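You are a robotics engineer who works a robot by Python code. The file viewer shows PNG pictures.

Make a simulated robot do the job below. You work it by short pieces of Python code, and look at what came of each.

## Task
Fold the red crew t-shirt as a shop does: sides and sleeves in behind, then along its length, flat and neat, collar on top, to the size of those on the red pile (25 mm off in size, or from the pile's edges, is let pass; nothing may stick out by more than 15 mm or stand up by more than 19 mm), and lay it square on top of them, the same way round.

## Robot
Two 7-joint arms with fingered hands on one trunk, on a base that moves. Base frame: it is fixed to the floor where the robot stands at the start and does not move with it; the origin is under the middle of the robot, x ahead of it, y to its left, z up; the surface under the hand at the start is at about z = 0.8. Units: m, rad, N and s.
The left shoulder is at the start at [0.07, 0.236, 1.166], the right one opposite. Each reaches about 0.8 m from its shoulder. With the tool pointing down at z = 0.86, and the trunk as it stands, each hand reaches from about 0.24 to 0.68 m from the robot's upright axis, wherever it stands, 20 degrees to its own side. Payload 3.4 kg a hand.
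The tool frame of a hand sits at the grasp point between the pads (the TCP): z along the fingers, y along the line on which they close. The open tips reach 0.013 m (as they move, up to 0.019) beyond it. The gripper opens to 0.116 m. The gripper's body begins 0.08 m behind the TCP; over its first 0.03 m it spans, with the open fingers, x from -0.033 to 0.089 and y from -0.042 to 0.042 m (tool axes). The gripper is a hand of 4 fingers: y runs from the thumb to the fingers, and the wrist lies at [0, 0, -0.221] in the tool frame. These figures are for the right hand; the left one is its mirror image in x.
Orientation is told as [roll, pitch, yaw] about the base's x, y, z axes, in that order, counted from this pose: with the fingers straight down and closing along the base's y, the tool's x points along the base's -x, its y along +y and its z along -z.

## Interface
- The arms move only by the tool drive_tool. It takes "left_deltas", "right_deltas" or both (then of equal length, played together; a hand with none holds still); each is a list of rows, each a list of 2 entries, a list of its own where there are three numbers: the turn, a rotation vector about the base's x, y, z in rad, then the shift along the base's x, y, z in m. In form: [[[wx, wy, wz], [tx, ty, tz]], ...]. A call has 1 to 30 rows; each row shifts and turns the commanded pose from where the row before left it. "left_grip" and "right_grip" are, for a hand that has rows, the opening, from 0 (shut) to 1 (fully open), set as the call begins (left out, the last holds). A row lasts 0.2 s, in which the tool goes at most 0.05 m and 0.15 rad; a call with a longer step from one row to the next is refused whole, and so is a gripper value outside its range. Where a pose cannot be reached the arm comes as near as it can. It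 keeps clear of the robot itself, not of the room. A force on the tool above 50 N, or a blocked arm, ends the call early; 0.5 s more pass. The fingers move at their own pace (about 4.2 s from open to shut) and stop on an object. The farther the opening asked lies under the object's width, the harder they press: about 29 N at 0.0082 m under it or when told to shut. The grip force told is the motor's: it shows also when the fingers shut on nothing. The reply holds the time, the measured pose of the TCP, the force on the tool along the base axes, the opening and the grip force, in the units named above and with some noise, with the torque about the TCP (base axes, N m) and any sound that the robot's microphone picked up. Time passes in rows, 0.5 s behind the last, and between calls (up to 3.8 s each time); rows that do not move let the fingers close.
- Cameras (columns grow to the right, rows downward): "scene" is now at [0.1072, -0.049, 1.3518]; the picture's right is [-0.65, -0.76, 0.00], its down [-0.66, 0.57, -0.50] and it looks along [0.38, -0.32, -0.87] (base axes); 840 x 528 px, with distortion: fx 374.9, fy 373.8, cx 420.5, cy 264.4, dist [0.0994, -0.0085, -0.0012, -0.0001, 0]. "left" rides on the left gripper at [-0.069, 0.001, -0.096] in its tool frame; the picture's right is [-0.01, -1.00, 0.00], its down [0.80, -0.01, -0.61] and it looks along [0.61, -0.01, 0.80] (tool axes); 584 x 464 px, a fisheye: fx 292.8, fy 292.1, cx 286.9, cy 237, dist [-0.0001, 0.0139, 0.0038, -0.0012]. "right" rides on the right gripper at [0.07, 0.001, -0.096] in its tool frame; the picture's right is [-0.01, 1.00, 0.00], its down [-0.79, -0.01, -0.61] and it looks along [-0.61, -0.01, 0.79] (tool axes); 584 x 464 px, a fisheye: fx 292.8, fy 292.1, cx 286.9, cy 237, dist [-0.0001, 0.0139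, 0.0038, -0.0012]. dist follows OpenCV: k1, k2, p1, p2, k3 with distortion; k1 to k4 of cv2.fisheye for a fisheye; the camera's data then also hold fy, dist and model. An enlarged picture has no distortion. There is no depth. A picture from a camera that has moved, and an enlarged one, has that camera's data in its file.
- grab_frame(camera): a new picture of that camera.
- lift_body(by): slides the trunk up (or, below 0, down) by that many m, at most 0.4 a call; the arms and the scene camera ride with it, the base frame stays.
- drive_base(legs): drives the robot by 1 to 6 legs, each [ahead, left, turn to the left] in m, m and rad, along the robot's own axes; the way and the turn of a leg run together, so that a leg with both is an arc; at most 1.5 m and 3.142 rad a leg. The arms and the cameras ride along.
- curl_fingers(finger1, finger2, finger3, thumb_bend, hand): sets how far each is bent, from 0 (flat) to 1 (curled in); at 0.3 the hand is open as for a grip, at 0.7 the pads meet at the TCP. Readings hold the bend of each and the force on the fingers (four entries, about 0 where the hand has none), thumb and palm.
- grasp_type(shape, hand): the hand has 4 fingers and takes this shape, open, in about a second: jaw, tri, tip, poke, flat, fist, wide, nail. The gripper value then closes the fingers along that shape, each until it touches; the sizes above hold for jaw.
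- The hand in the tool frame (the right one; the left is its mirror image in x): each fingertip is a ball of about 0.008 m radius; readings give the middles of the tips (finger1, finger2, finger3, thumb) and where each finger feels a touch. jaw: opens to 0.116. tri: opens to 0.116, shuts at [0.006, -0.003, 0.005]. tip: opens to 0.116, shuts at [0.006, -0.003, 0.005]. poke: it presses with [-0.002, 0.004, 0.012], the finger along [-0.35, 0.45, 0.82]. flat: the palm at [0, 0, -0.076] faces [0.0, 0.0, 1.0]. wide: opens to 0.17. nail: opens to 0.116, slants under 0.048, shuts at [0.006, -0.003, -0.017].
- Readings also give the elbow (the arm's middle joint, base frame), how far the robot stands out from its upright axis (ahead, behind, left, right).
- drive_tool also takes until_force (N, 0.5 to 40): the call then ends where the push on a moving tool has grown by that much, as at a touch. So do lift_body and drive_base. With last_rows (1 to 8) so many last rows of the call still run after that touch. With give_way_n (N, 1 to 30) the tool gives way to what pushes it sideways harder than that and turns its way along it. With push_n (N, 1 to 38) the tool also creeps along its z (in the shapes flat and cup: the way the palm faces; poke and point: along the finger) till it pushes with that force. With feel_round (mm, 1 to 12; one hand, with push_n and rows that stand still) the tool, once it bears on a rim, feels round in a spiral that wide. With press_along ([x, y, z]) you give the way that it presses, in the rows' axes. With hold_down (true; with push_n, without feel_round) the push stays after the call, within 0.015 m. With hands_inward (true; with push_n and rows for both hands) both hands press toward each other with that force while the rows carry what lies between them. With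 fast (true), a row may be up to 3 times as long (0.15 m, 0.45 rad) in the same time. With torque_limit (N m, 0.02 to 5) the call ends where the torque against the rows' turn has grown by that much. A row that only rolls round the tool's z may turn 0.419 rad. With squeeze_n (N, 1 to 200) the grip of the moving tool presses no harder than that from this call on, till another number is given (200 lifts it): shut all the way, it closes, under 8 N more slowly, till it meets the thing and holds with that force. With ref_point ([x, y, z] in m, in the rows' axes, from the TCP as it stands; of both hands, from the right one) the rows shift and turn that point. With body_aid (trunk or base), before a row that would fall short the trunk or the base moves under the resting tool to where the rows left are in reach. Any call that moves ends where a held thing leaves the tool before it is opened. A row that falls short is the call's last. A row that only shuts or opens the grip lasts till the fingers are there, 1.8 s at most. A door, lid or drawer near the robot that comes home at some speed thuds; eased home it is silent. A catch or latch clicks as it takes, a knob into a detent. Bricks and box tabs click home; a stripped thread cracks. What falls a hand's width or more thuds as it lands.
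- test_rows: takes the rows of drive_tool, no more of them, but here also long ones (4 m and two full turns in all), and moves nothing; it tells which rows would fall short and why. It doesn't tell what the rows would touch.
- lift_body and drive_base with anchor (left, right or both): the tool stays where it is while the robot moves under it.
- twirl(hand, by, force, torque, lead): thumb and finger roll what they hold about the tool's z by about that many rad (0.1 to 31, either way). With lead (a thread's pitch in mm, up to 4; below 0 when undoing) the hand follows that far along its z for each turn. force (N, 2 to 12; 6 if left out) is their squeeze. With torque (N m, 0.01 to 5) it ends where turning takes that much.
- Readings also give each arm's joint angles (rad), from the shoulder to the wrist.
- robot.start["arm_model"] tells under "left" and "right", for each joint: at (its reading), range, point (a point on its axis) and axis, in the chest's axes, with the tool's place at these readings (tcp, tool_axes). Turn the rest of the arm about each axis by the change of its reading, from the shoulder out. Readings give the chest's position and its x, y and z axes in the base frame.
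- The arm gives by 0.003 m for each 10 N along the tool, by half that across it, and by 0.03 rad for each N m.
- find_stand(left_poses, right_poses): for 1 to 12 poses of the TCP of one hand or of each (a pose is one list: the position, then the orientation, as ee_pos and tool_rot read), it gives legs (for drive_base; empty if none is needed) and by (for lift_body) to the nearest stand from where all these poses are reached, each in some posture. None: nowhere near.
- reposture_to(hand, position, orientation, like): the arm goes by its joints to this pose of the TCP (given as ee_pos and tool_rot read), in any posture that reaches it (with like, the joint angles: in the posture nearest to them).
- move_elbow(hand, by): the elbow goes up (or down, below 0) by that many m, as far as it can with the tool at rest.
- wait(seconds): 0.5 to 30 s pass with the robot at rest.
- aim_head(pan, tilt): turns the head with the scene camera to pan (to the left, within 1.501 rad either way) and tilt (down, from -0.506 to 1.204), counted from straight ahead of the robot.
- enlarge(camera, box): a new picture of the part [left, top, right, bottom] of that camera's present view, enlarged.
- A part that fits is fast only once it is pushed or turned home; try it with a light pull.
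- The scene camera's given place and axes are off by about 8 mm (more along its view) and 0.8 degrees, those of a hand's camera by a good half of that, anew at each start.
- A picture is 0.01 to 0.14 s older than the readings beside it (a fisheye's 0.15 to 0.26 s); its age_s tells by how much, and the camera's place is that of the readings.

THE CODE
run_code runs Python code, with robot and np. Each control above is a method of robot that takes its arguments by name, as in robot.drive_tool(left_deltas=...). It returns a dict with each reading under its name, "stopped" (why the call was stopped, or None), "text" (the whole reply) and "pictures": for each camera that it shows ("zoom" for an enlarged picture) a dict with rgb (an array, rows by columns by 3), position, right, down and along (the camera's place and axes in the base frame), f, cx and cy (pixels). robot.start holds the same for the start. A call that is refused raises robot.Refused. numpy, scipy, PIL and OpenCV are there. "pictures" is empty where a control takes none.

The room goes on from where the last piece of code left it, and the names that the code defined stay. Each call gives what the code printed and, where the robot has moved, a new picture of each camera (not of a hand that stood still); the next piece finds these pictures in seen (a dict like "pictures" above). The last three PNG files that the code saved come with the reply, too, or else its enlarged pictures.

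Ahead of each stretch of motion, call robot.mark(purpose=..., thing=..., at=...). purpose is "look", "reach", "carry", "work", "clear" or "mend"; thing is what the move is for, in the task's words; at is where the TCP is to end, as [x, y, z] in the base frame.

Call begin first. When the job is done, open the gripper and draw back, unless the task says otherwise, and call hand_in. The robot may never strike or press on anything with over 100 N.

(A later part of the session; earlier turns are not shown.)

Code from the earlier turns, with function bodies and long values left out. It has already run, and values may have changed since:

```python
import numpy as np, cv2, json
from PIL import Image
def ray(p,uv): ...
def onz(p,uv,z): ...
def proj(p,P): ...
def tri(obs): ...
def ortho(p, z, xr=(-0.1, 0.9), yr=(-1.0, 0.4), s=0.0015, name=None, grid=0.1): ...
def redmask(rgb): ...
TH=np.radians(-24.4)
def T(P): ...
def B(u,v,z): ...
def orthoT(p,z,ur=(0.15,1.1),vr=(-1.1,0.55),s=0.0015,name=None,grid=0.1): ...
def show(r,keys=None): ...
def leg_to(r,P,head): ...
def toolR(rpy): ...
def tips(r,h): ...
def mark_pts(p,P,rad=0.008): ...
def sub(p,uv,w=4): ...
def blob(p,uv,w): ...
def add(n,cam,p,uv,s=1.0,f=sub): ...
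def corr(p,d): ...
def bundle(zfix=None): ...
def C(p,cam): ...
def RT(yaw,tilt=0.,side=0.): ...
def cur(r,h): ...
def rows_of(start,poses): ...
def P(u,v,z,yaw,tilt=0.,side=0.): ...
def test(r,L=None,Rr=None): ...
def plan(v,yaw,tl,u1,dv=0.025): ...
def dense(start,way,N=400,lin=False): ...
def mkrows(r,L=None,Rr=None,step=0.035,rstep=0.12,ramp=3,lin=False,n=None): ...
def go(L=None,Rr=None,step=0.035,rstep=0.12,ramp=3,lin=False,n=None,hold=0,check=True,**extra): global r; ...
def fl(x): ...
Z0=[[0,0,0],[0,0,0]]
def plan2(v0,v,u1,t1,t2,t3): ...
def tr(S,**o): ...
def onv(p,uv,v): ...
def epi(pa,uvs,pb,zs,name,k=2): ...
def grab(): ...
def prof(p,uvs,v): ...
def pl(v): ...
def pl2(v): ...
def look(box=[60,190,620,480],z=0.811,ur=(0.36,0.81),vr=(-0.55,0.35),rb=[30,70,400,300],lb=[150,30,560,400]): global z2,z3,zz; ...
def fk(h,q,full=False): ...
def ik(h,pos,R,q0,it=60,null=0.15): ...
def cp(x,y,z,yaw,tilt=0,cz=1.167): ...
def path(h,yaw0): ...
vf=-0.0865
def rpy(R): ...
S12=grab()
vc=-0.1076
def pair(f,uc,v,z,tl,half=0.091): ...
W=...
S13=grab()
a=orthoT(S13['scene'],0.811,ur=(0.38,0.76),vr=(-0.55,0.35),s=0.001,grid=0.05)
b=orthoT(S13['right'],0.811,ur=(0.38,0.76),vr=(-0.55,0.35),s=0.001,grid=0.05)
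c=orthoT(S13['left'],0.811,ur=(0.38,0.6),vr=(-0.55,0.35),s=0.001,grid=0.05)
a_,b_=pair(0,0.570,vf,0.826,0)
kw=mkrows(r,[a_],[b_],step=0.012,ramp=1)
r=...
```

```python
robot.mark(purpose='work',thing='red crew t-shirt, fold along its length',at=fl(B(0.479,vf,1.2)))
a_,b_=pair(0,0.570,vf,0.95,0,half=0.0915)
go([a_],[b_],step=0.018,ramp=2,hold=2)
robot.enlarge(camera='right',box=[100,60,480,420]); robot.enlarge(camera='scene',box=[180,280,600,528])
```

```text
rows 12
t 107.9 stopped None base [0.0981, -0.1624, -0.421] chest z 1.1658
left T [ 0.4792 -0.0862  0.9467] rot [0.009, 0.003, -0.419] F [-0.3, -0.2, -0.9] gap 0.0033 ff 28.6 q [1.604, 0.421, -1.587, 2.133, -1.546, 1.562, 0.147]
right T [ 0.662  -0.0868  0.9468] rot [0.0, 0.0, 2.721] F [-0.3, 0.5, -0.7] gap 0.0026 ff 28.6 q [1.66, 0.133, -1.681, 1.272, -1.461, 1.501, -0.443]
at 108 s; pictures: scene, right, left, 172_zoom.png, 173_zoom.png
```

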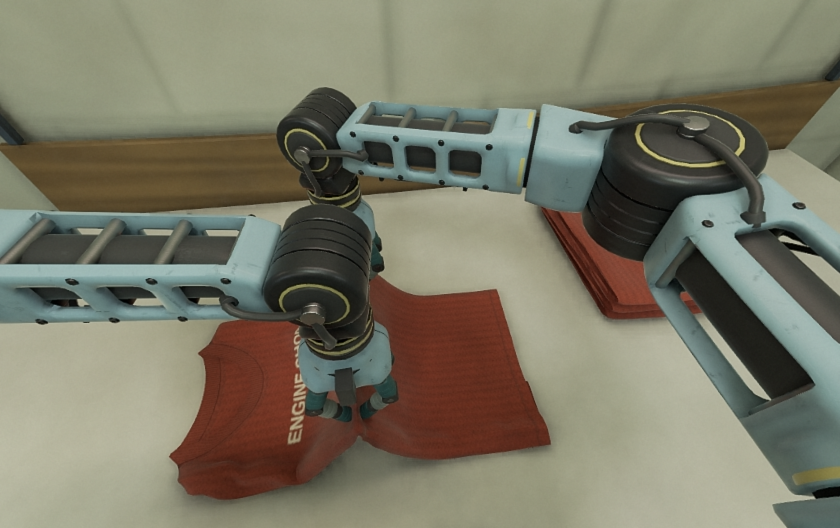

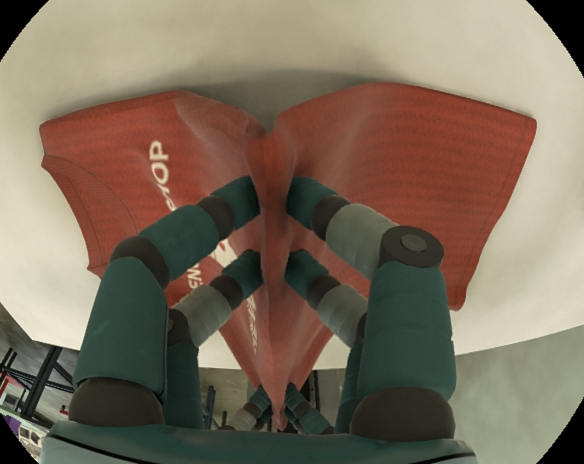

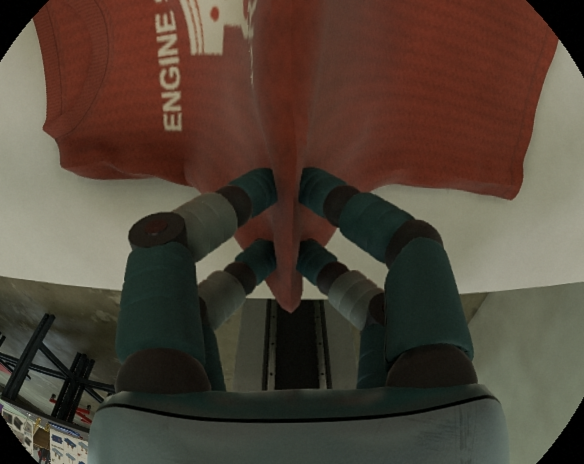

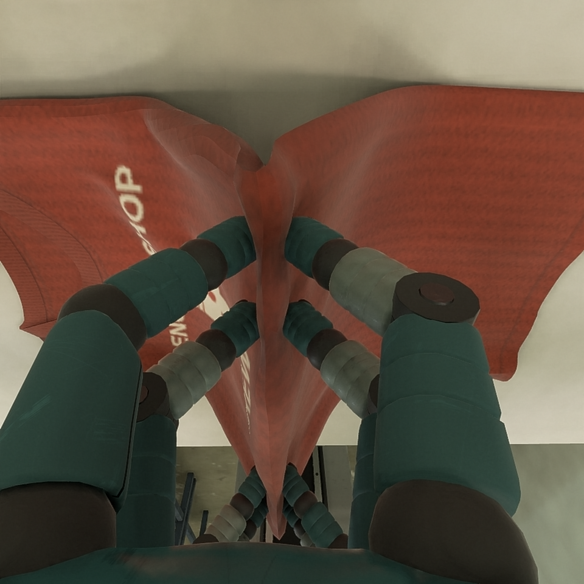

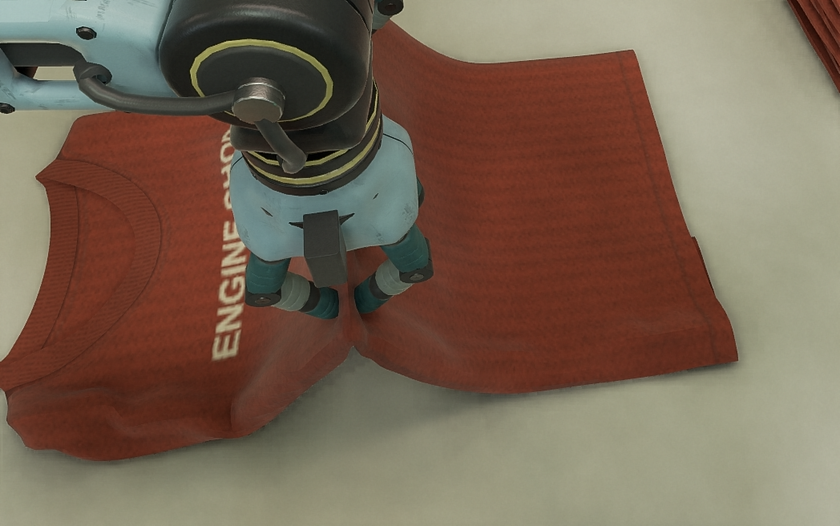

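```python
H=0.0915
W=[pair(0,0.570,vf,1.07,0,H),pair(0,0.570,vf,1.17,0,H)]
go([w[0] for w in W],[w[1] for w in W],step=0.02,ramp=3,hold=1)
robot.mark(purpose='carry',thing='red crew t-shirt, to the red pile',at=fl(B(0.62,-0.558,0.88)))
W=[pair(f,0.57+0.13*f*f,vf+(vc-vf)*f,1.17+0.075*min(1,f*1.6),28*f*f,H) for f in np.linspace(0.125,1,8)]
go([w[0] for w in W],[w[1] for w in W],step=0.025,rstep=0.09,ramp=4,hold=3)
```

```text
rows 16
t 111.8 stopped None base [0.0982, -0.1624, -0.421] chest z 1.1679
left T [ 0.479  -0.0865  1.1701] rot [-0.002, -0.003, -0.428] F [-0.4, 0.3, -1.1] gap 0.0033 ff 28.9 q [2.122, 0.38, -1.377, 1.834, -0.965, 1.787, -0.002]
right T [ 0.6618 -0.0864  1.1699] rot [0.0, 0.0, 2.712] F [-0.5, 0.0, -1.2] gap 0.0026 ff 28.5 q [2.005, -0.023, -1.475, 0.88, -1.276, 1.902, -0.592]
rows 26
t 117.1 stopped None base [0.0981, -0.1624, -0.421] chest z 1.1675
left T [ 0.7002 -0.0165  1.2444] rot [0.487, -0.002, -1.998] F [-2.3, 0.4, 0.4] gap 0.0026 ff 29.3 q [2.253, 0.429, -1.62, 1.405, -1.403, 1.627, -2.169]
right T [ 0.7001 -0.1993  1.2455] rot [-0.49, -0.003, 1.147] F [0.9, 1.3, -1.6] gap 0.0026 ff 29.3 q [2.293, 0.445, -1.674, 1.417, -1.365, 1.597, 0.967]
at 117 s; pictures: scene, right, left
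```

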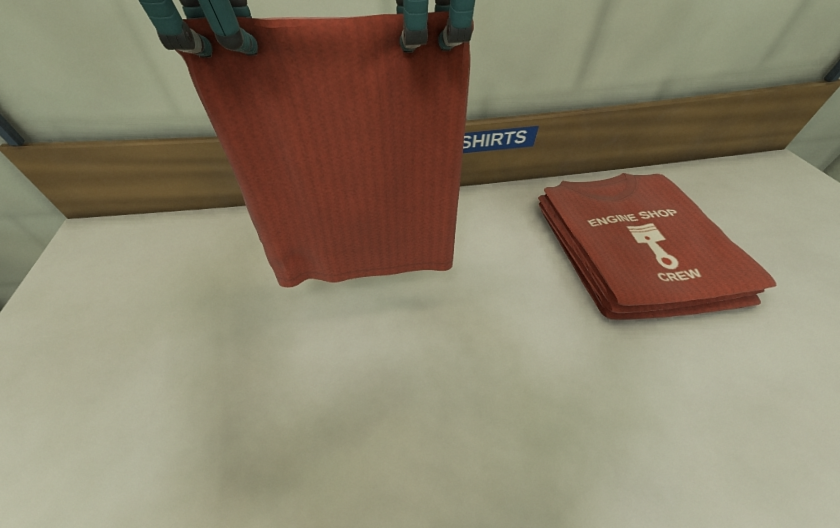

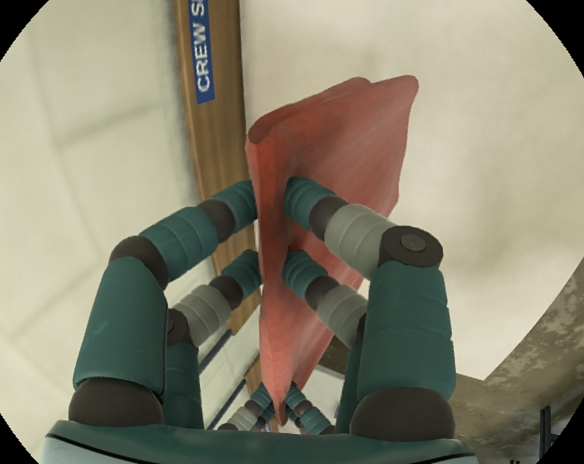

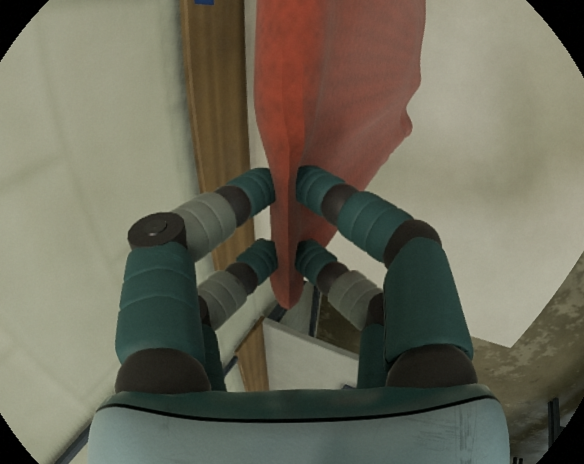

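```python
S14=grab()
za=C(robot.enlarge(camera='scene',box=[170,0,500,310])['pictures']['zoom'],'scene')
zr=C(robot.enlarge(camera='right',box=[230,50,440,260])['pictures']['zoom'],'right')
zl=C(robot.enlarge(camera='left',box=[250,0,460,320])['pictures']['zoom'],'left')
print('hem R',tr(S14,scene=(452,268),right=(416,78)),'hem L',tr(S14,scene=(283,287),left=(411,128)))
print('top R',tr(S14,scene=(470,25),right=(250,140)))
```

```text
hem R (array([ 0.6789, -0.2433,  0.913 ]), [0.0008, 0.0008]) hem L (array([0.679 , 0.0147, 0.9141]), [0.0048, 0.0048])
top R (array([ 0.7068, -0.2415,  1.2444]), [0.0016, 0.0016])
at 121 s; pictures: 183_zoom.png, 184_zoom.png, 185_zoom.png
```

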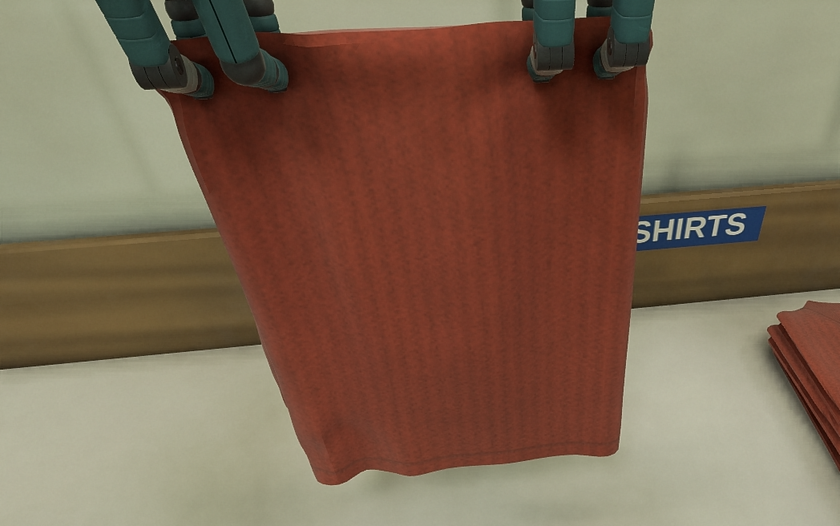

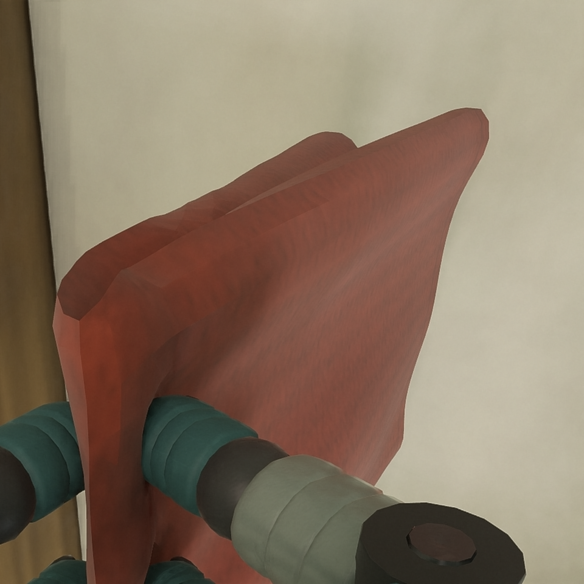

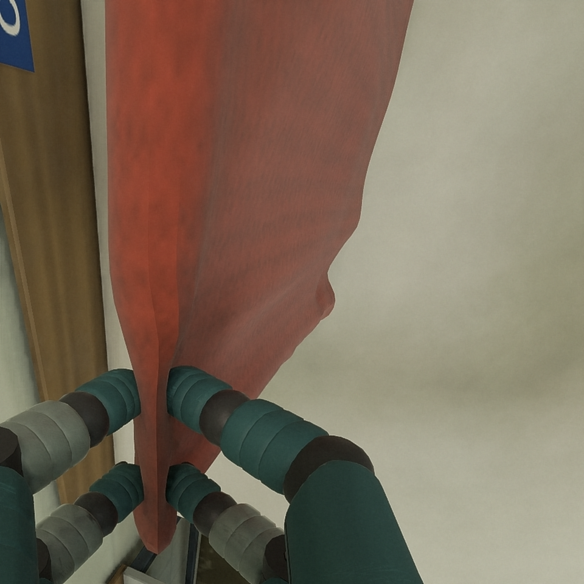

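```python
r=robot.drive_base(legs=[leg_to(r,B(0.185,-0.649,0),TH)]); show(r)
print(T(np.r_[r['robot x, y, heading'][:2],0]))
```

```text
t 128.6 stopped None base [-0.0972, -0.6657, -0.423] chest z 1.1675
left T [ 0.7268 -0.5624  1.2451] rot [0.487, -0.004, -2.0] F [-1.9, -0.3, 0.0] gap 0.0026 ff 29.3 q [2.253, 0.429, -1.62, 1.403, -1.401, 1.628, -2.168]
right T [ 0.7262 -0.7452  1.2452] rot [-0.49, -0.002, 1.145] F [0.6, 1.4, -1.5] gap 0.0026 ff 29.5 q [2.293, 0.447, -1.674, 1.421, -1.365, 1.595, 0.969]
[ 0.1865 -0.6464  0.    ]
at 129 s; pictures: scene, right, left
```

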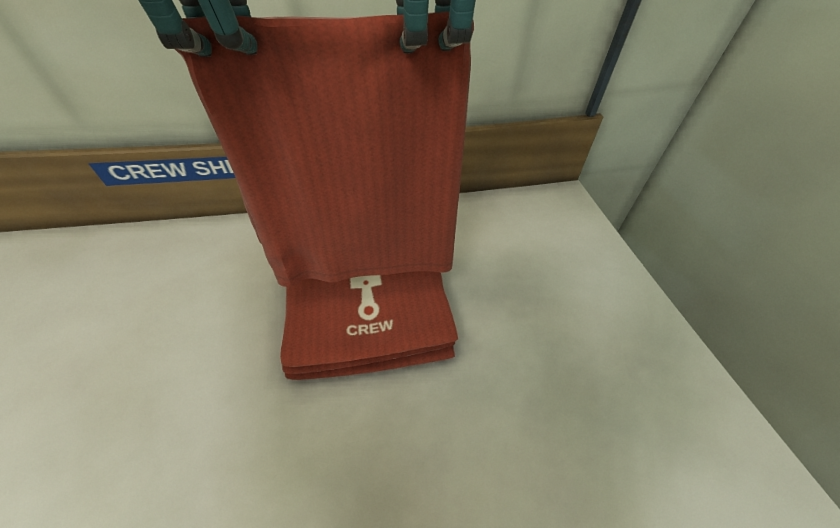

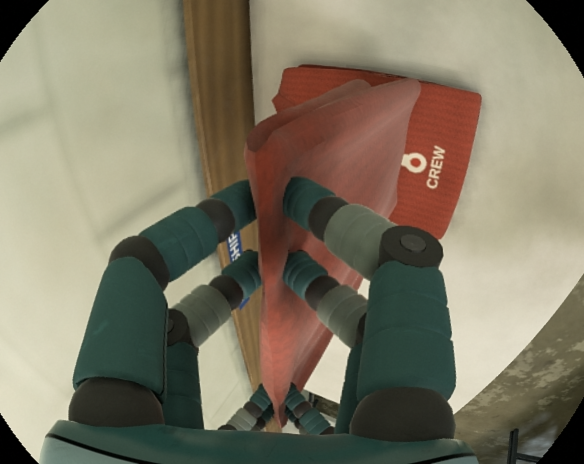

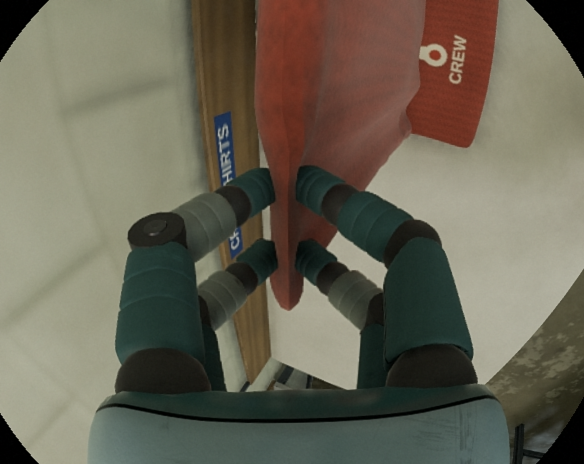

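```python
S15=grab()
za=C(robot.enlarge(camera='scene',box=[250,240,490,400])['pictures']['zoom'],'scene')
kw_=dict(ur=(0.55,1.0),vr=(-0.85,-0.45),s=0.001,grid=0.05)
Image.fromarray(np.hstack([orthoT(za,0.849,**kw_),orthoT(S15['right'],0.849,**kw_),orthoT(S15['left'],0.849,**kw_)])).save('a.png')
print('ring',tr(S15,scene=(368,311),right=(415,162),left=(435,55)))
vp=-0.649
W=[pair(1,0.85,vp,1.24,48,H),pair(1,0.965,vp,1.225,62,H),pair(1,0.955,vp,1.19,60,H),pair(1,0.8,vp,1.04,45,H),pair(1,0.68,vp,0.92,35,H),pair(1,0.62,vp,0.88,25,H),pair(1,0.585,vp,0.88,20,H),pair(1,0.57,vp,0.96,10,H)]
t=test(r,[w[0] for w in W],[w[1] for w in W])
```

```text
ring (array([ 0.6906, -0.6472,  0.8446]), [0.0009, 0.0011, 0.0007])
every row is in reach
left fingertips at the last pose, as now bent (base frame): [[0.291, -0.767, 0.958], [0.307, -0.732, 0.958], [0.289, -0.724, 0.955], [0.275, -0.76, 0.955]]
right fingertips at the last pose, as now bent (base frame): [[0.196, -0.925, 0.954], [0.212, -0.89, 0.954], [0.229, -0.898, 0.957], [0.213, -0.93, 0.956]]
at 133 s; pictures: scene, a.png
```

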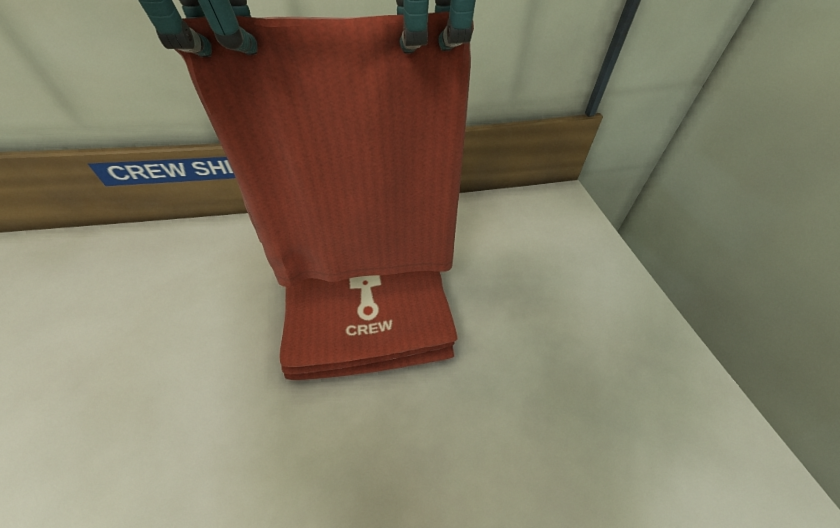

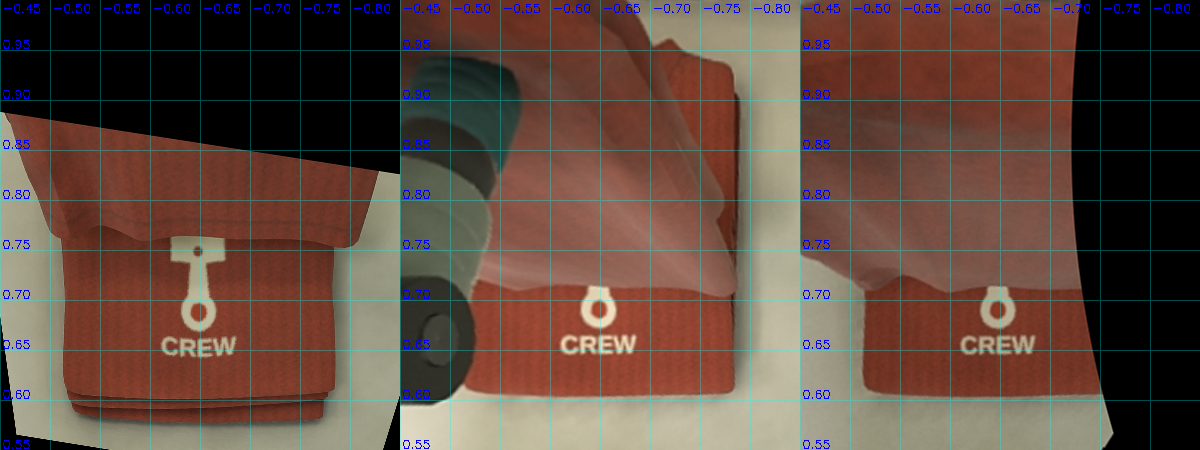

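```python
vp=-0.647
W=[pair(1,0.85,-0.649,1.238,44,H),pair(1,0.962,vp,1.215,58,H)]
go([w[0] for w in W],[w[1] for w in W],step=0.018,ramp=4,hold=3)
```

```text
rows 21
t 142.1 stopped None base [-0.0971, -0.6657, -0.423] chest z 1.1675
left T [ 0.9612 -0.5568  1.2149] rot [1.007, 0.004, -1.995] F [-2.9, -0.6, -0.8] gap 0.003 ff 29.3 q [1.963, 0.136, -1.761, 0.759, -1.859, 0.962, -2.367]
right T [ 0.9615 -0.7398  1.2148] rot [-1.009, 0.002, 1.143] F [2.1, 1.7, -2.3] gap 0.0026 ff 29.0 q [1.977, 0.105, -1.805, 0.731, -1.813, 0.942, 0.778]
at 142 s; pictures: scene, right, left
```

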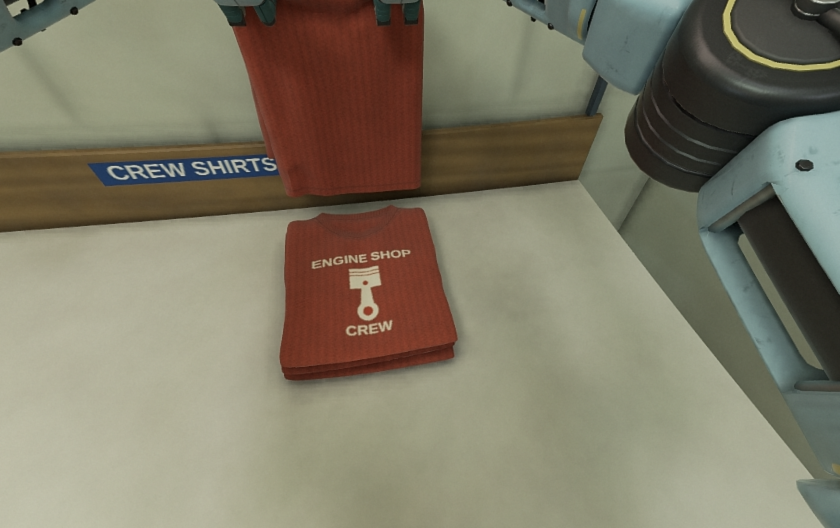

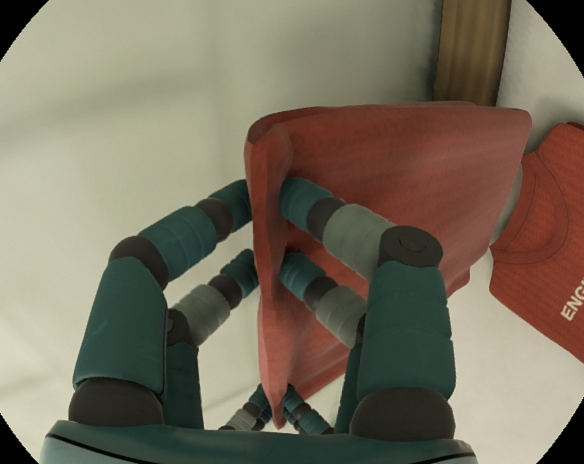

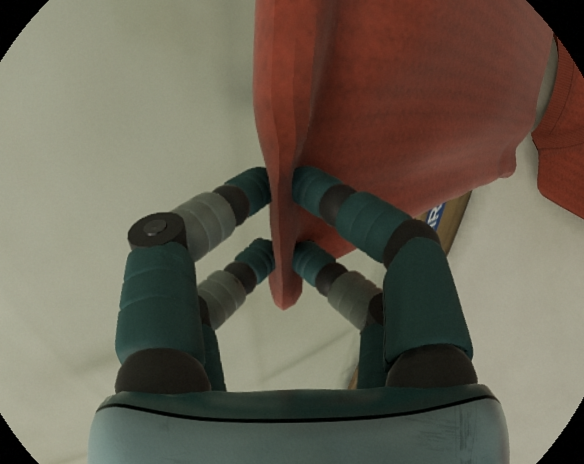

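```python
S16=grab()
Image.fromarray(np.hstack([S16['right']['rgb'],S16['left']['rgb']])).save('b.png')
za=C(robot.enlarge(camera='scene',box=[250,120,470,260])['pictures']['zoom'],'scene'); Image.fromarray(za['rgb']).save('a.png')
def corner(p,uv,d,w=14):
    m=redmask(p['rgb']) if False else ((p['rgb'][...,0].astype(int)-p['rgb'][...,1])>38).astype(np.uint8)
    x,y=uv; yy,xx=np.nonzero(m[y-w:y+w,x-w:x+w]); i=np.argmax(xx*d[0]+yy*d[1]); return (int(xx[i]+x-w),int(yy[i]+y-w))
a_=corner(S16['scene'],(419,186),(1,1)); b_=corner(S16['right'],(528,113),(1,-0.5),10); c_=corner(S16['scene'],(290,195),(-0.5,1)); d_=corner(S16['left'],(512,172),(1,0.7),10)
print(a_,b_,c_,d_,'hem R',tr(S16,scene=a_,right=b_),'hem L',tr(S16,scene=c_,left=d_))
```

```text
(419, 184) (529, 116) (289, 196) (511, 173) hem R (array([ 0.9592, -0.7783,  0.8936]), [0.0001, 0.0001]) hem L (array([ 0.9604, -0.5183,  0.8903]), [0.0024, 0.0024])
at 147 s; pictures: b.png, a.png
```

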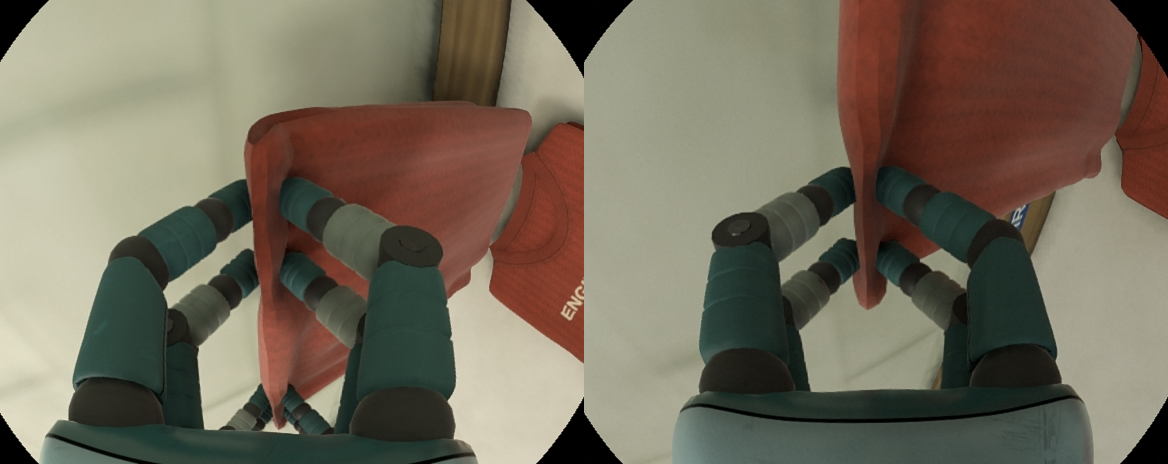

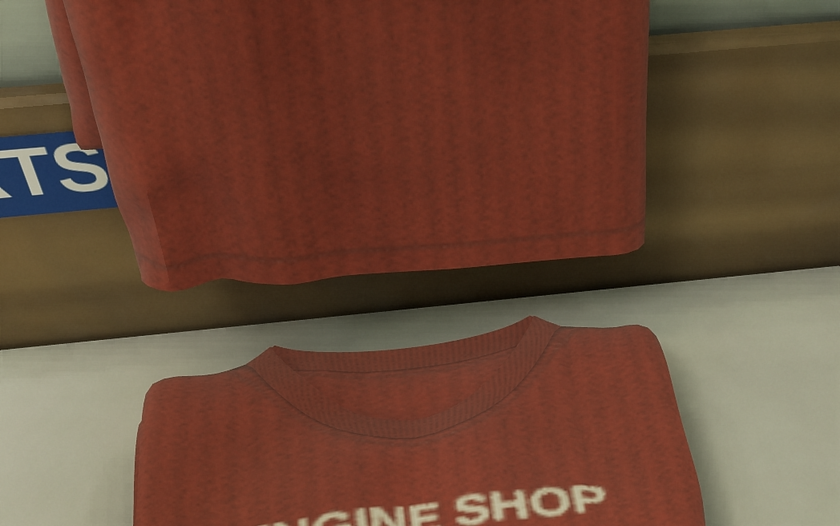

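```python
vp=-0.648
W=[pair(1,0.961,vp,1.178,57,H),pair(1,0.938,vp,1.150,55,H),pair(1,0.86,vp,1.070,49,H),pair(1,0.765,vp,0.982,42,H)]
go([w[0] for w in W],[w[1] for w in W],step=0.015,ramp=3,hold=2)
```

```text
rows 27
t 156.8 stopped None base [-0.0971, -0.6657, -0.423] chest z 1.1676
left T [ 0.7655 -0.5565  0.9817] rot [0.736, -0.003, -1.993] F [-1.9, 0.2, 0.3] gap 0.0026 ff 29.4 q [1.89, 0.572, -1.986, 1.897, -2.169, 1.126, -1.593]
right T [ 0.7653 -0.7396  0.9821] rot [-0.736, -0.007, 1.148] F [1.9, 1.6, -1.1] gap 0.0026 ff 28.6 q [1.951, 0.524, -2.053, 1.885, -2.135, 1.077, 1.585]
at 157 s; pictures: scene, right, left
```

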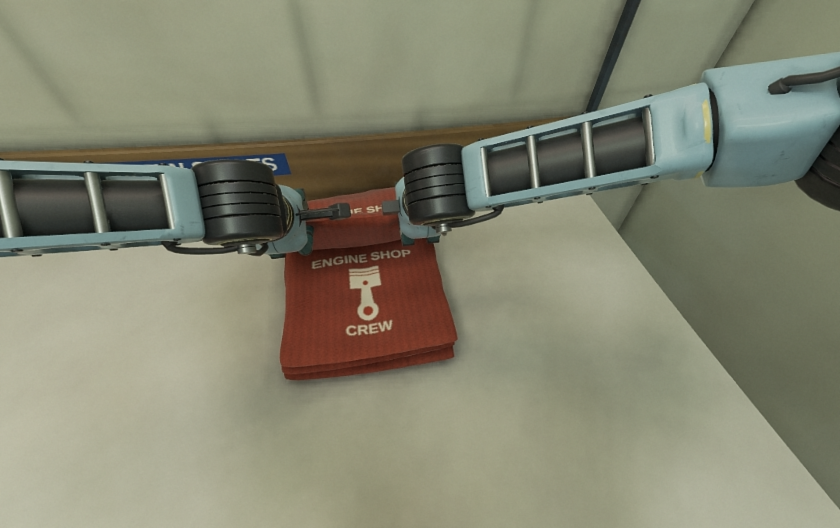

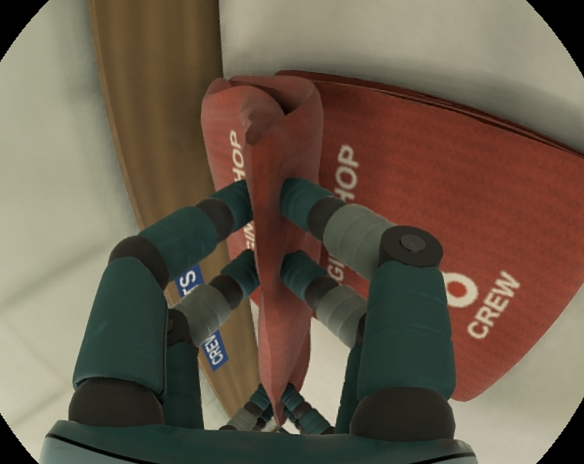

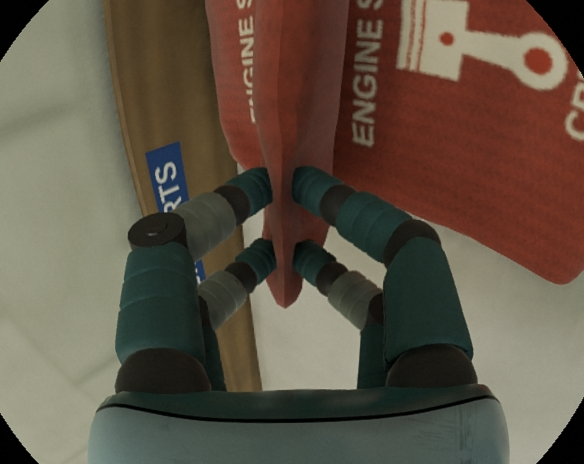

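```python
S17=grab()
za=C(robot.enlarge(camera='scene',box=[270,160,450,280])['pictures']['zoom'],'scene')
zr=C(robot.enlarge(camera='right',box=[170,50,370,250])['pictures']['zoom'],'right')
zl=C(robot.enlarge(camera='left',box=[170,0,420,250])['pictures']['zoom'],'left')
print(T(onz(S17['right'],[(203,100),(213,82),(230,78),(322,110),(277,73)],0.86)))
print(T(onz(S17['right'],[(203,100),(213,82),(230,78)],0.89)))
```

```text
[[ 0.998  -0.7547  0.86  ]
 [ 0.9738 -0.7769  0.86  ]
 [ 0.943  -0.7819  0.86  ]
 [ 0.8306 -0.7622  0.86  ]
 [ 0.8778 -0.7886  0.86  ]]
[[ 0.9499 -0.764   0.89  ]
 [ 0.9296 -0.7826  0.89  ]
 [ 0.9038 -0.7868  0.89  ]]
at 157 s; pictures: 207_zoom.png, 208_zoom.png, 209_zoom.png
```

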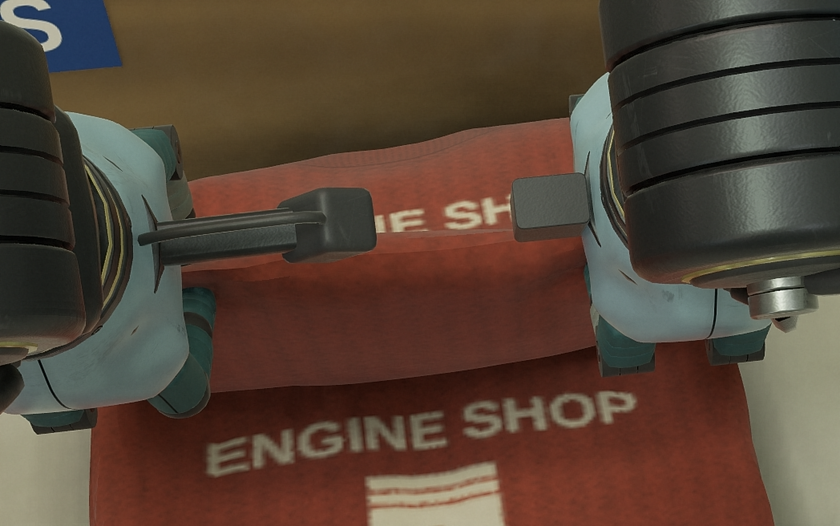

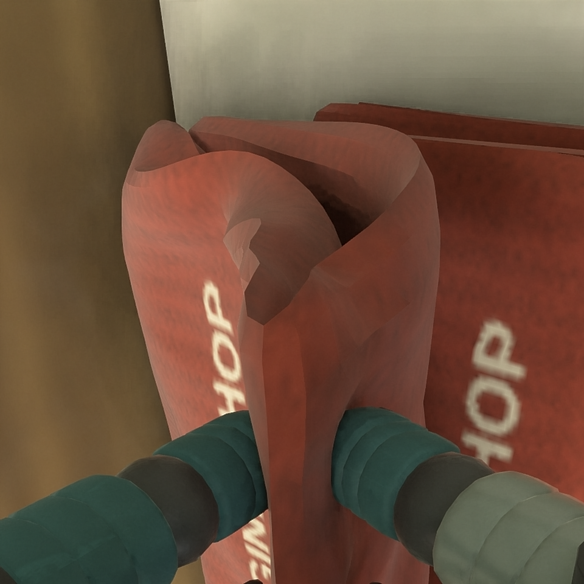

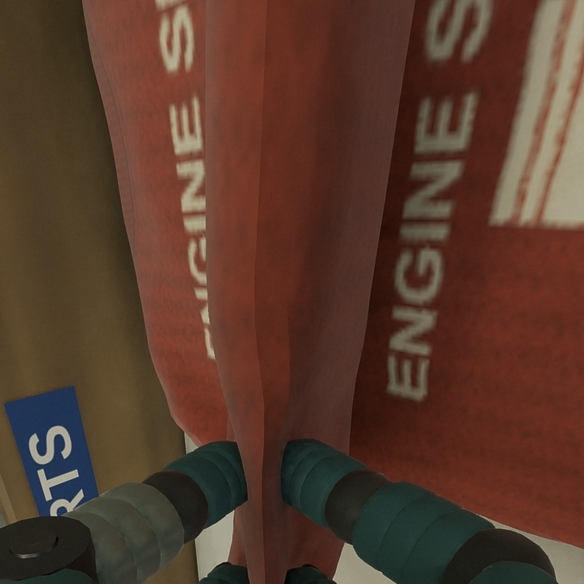

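```python
W=[pair(1,0.665,vp,0.935,34,H)]
go([w[0] for w in W],[w[1] for w in W],step=0.012,ramp=2,hold=2)
S18=grab()
za=C(robot.enlarge(camera='scene',box=[250,170,490,400])['pictures']['zoom'],'scene')
zr=C(robot.enlarge(camera='right',box=[110,40,400,260])['pictures']['zoom'],'right')
zl=C(robot.enlarge(camera='left',box=[100,0,420,260])['pictures']['zoom'],'left')
```

```text
rows 14
t 160.0 stopped None base [-0.0971, -0.6657, -0.423] chest z 1.1682
left T [ 0.6649 -0.5568  0.9354] rot [0.593, 0.002, -1.997] F [-1.5, -0.7, 0.5] gap 0.0026 ff 28.9 q [1.873, 0.628, -2.026, 2.182, -2.159, 1.23, -1.428]
right T [ 0.6656 -0.7389  0.9347] rot [-0.595, 0.0, 1.145] F [1.7, 0.9, -0.9] gap 0.0026 ff 28.7 q [1.922, 0.571, -2.075, 2.162, -2.135, 1.192, 1.756]
at 160 s; pictures: scene, right, left, 215_zoom.png, 216_zoom.png, 217_zoom.png
```

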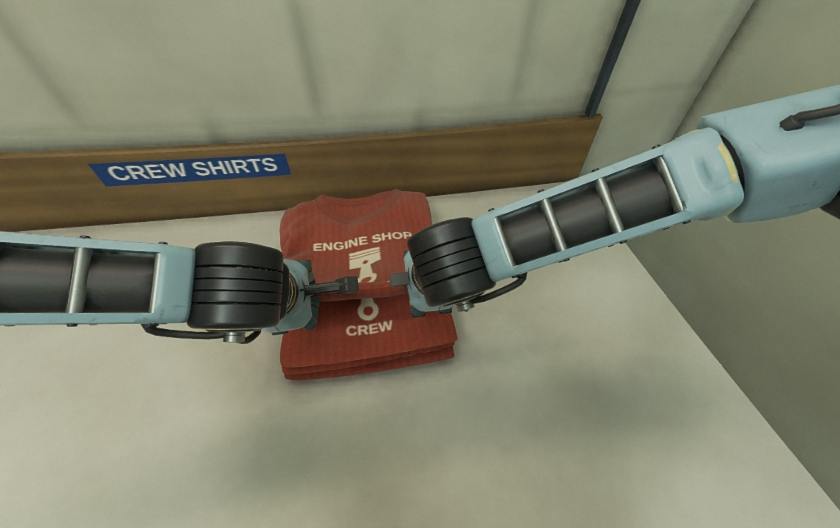

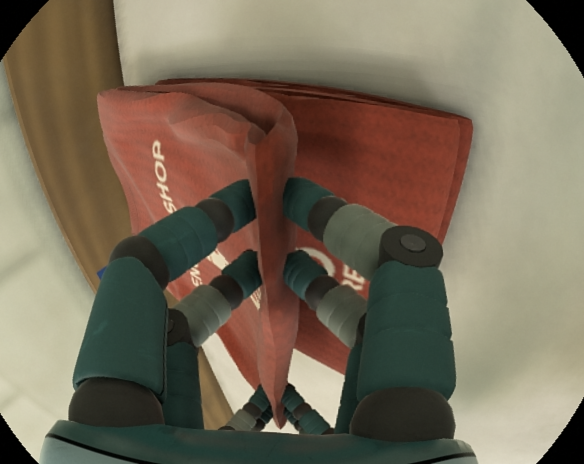

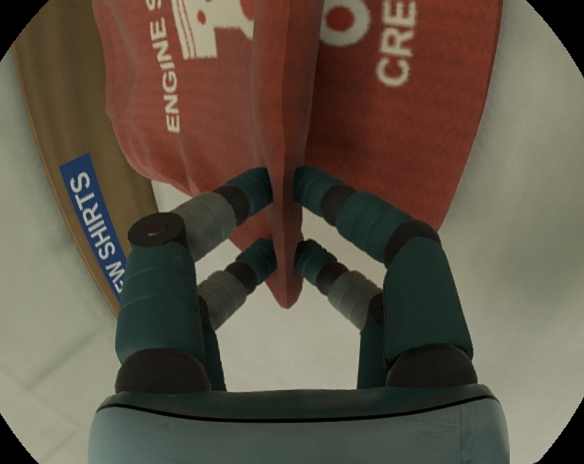

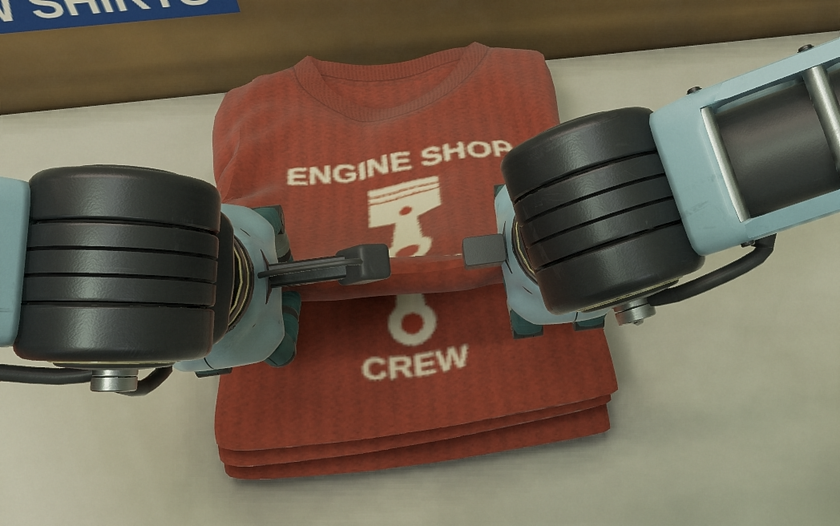

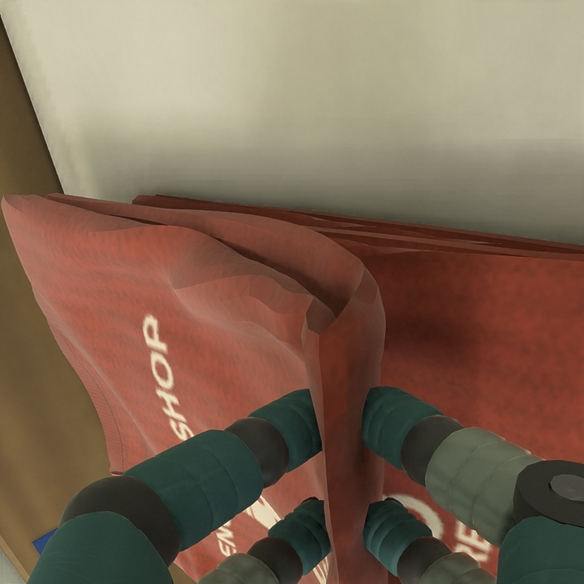

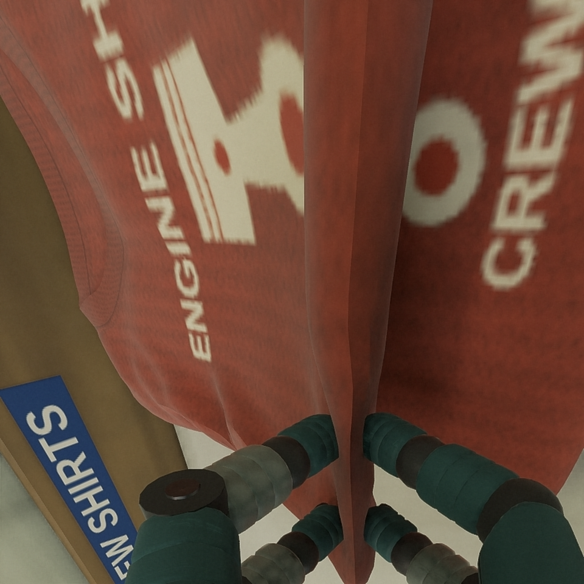

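```python
def t2(*o):
    x,e=tri(o); return T(x),e
print('far R corner',t2((za,(542,54)),(zr,(3,197))))
print('collar L',t2((za,(306,57)),(zl,(81,308))))
print('pin',t2((za,(405,211)),(zl,(222,158))))
print('E',t2((za,(288,177)),(zl,(201,360))),'P',t2((za,(510,147)),(zr,(150,316))))
print(T(onz(za,[(475,42),(306,57),(225,95),(215,130),(213,170)],0.875)))
```

```text
far R corner (array([ 0.9468, -0.7887,  0.8774]), [0.0005, 0.0005])
collar L (array([ 0.9857, -0.574 ,  0.8691]), [0.0005, 0.0005])
pin (array([ 0.7695, -0.6516,  0.8811]), [0.0002, 0.0002])
E (array([ 0.8197, -0.5627,  0.8807]), [0.0004, 0.0004]) P (array([ 0.8286, -0.7418,  0.8799]), [0.001, 0.001])
[[ 0.9765 -0.73    0.875 ]
 [ 0.9779 -0.5747  0.875 ]
 [ 0.9351 -0.5054  0.875 ]
 [ 0.8908 -0.5002  0.875 ]
 [ 0.843  -0.5023  0.875 ]]
at 160 s; pictures: none, as the robot has not moved
```

```python
vp=-0.6475
W=[pair(1,0.638,vp,0.912,31,H),pair(1,0.622,vp,0.879,28,H)]
go([w[0] for w in W],[w[1] for w in W],step=0.009,ramp=2,hold=2)
za=C(robot.enlarge(camera='scene',box=[250,170,490,400])['pictures']['zoom'],'scene')
zr=C(robot.enlarge(camera='right',box=[40,60,380,300])['pictures']['zoom'],'right')
zl=C(robot.enlarge(camera='left',box=[40,0,400,330])['pictures']['zoom'],'left')
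```

```text
rows 13
t 167.0 stopped None base [-0.0971, -0.6657, -0.423] chest z 1.1679
left T [ 0.6214 -0.5557  0.8798] rot [0.492, 0.0, -2.002] F [-0.1, -0.5, 4.3] gap 0.0026 ff 28.8 q [1.768, 0.618, -2.084, 2.225, -2.217, 1.216, -1.351]
right T [ 0.6211 -0.7386  0.8812] rot [-0.492, 0.002, 1.14] F [1.9, 0.6, 5.7] gap 0.003 ff 28.8 q [1.827, 0.543, -2.129, 2.206, -2.178, 1.187, 1.847]
at 167 s; pictures: scene, right, left, 221_zoom.png, 222_zoom.png, 223_zoom.png
```

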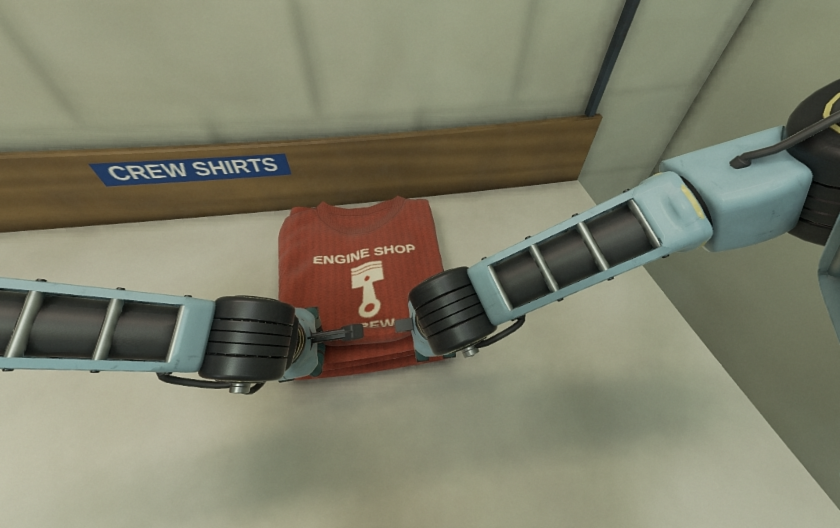

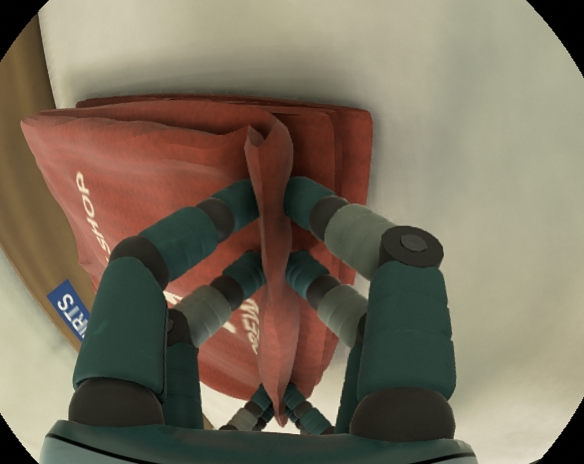

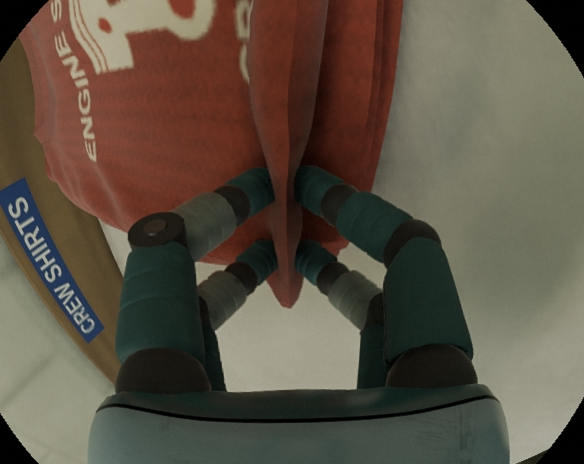

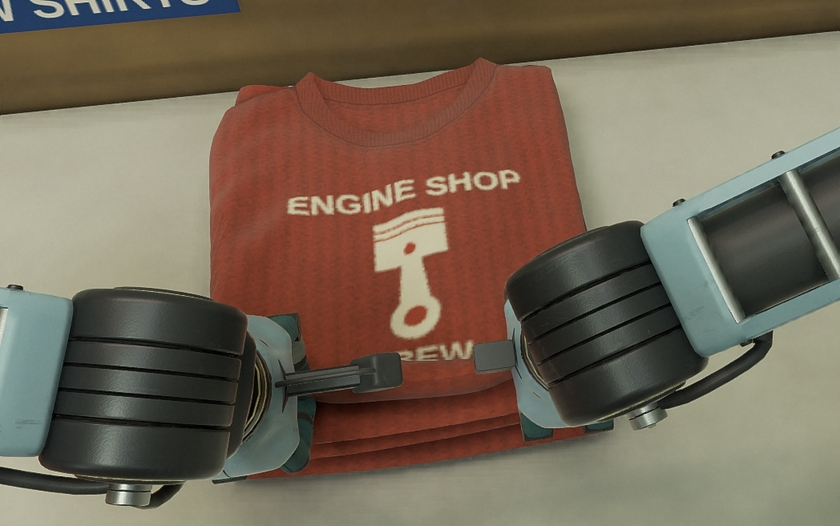

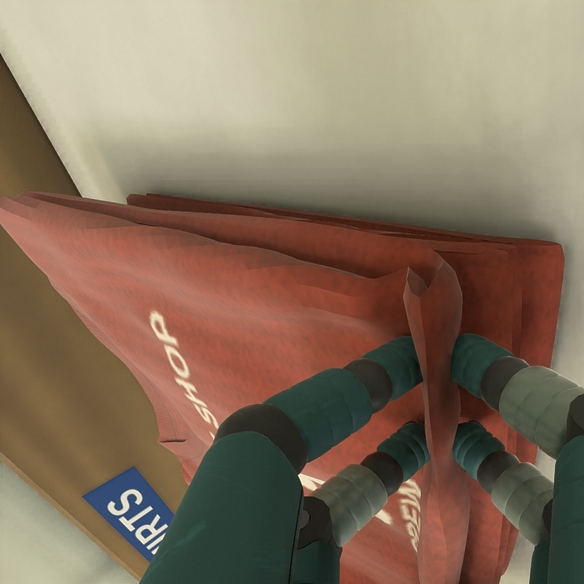

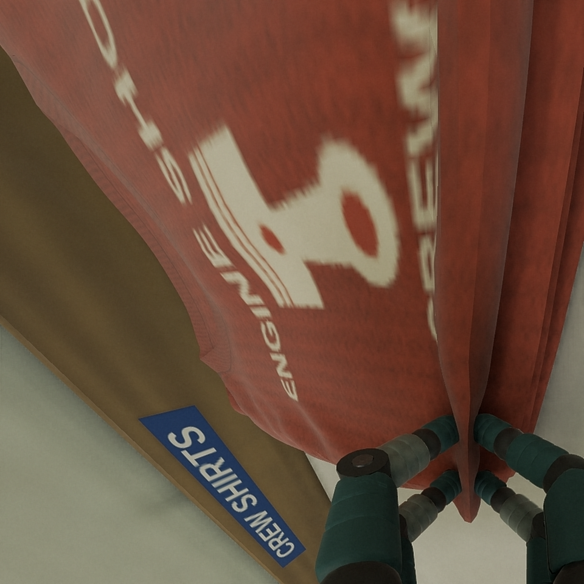

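```python
print('pin',t2((za,(410,248)),(zl,(272,238))),'ring',t2((za,(415,315)),(zl,(359,222))))
print('collar L',t2((za,(309,72)),(zl,(201,359))),'far R',t2((za,(550,67)),(zr,(0,200))))
print('far L lower',t2((za,(242,87)),(zl,(233,408))))
print(T(tips(r,'left')))
orthoT(za,0.872,ur=(0.55,1.0),vr=(-0.85,-0.45),s=0.0007,grid=0.05,name='a.png')
```

```text
pin (array([ 0.7344, -0.6524,  0.8778]), [0.0002, 0.0002]) ring (array([ 0.6738, -0.652 ,  0.8771]), [0.0004, 0.0004])
collar L (array([ 0.9554, -0.577 ,  0.8749]), [0.0001, 0.0001]) far R (array([ 0.9252, -0.7904,  0.8776]), [0.0015, 0.0015])
far L lower (array([ 0.9391, -0.5231,  0.8793]), [0.0029, 0.0029])
[[ 0.6356 -0.5749  0.882 ]
 [ 0.6342 -0.5367  0.8802]
 [ 0.6164 -0.5368  0.8724]
 [ 0.6182 -0.5757  0.8727]]
at 167 s; pictures: a.png
```

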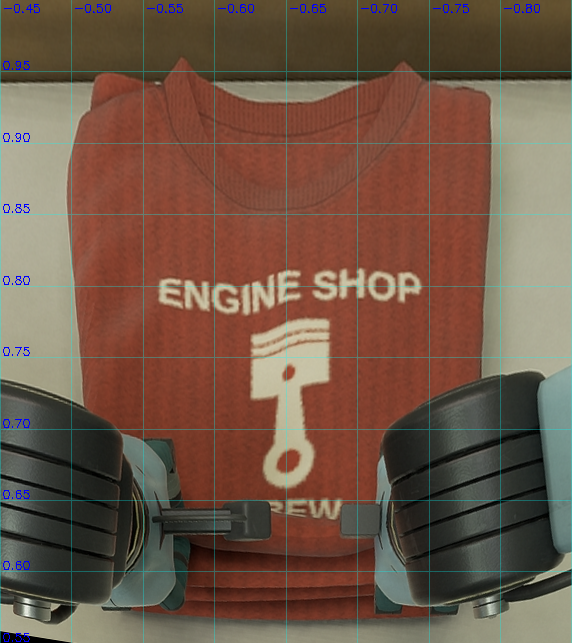

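```python
robot.mark(purpose='clear',thing='red crew t-shirt',at=fl(B(0.55,-0.46,0.99)))
W=[pair(1,0.616,vp,0.885,24,H),pair(1,0.598,vp,0.887,16,H)]
go([w[0] for w in W],[w[1] for w in W],n=8,ramp=0,hold=2,left_grip=0.35,right_grip=0.35)
zr=C(robot.enlarge(camera='right',box=[40,60,380,300])['pictures']['zoom'],'right')
zl=C(robot.enlarge(camera='left',box=[40,0,400,330])['pictures']['zoom'],'left')
```

```text
rows 10
t 169.4 stopped None base [-0.0971, -0.6657, -0.423] chest z 1.1677
left T [ 0.5989 -0.5567  0.8867] rot [0.281, -0.003, -1.997] F [-0.6, 0.2, 0.3] gap 0.0419 ff 0.1 q [1.789, 0.637, -2.014, 2.18, -1.906, 1.211, -1.524]
right T [ 0.5981 -0.7396  0.8855] rot [-0.279, -0.003, 1.148] F [1.1, 0.8, -0.3] gap 0.0419 ff 0.0 q [1.841, 0.583, -2.063, 2.166, -1.876, 1.164, 1.644]
at 169 s; pictures: scene, right, left, 227_zoom.png, 228_zoom.png
```

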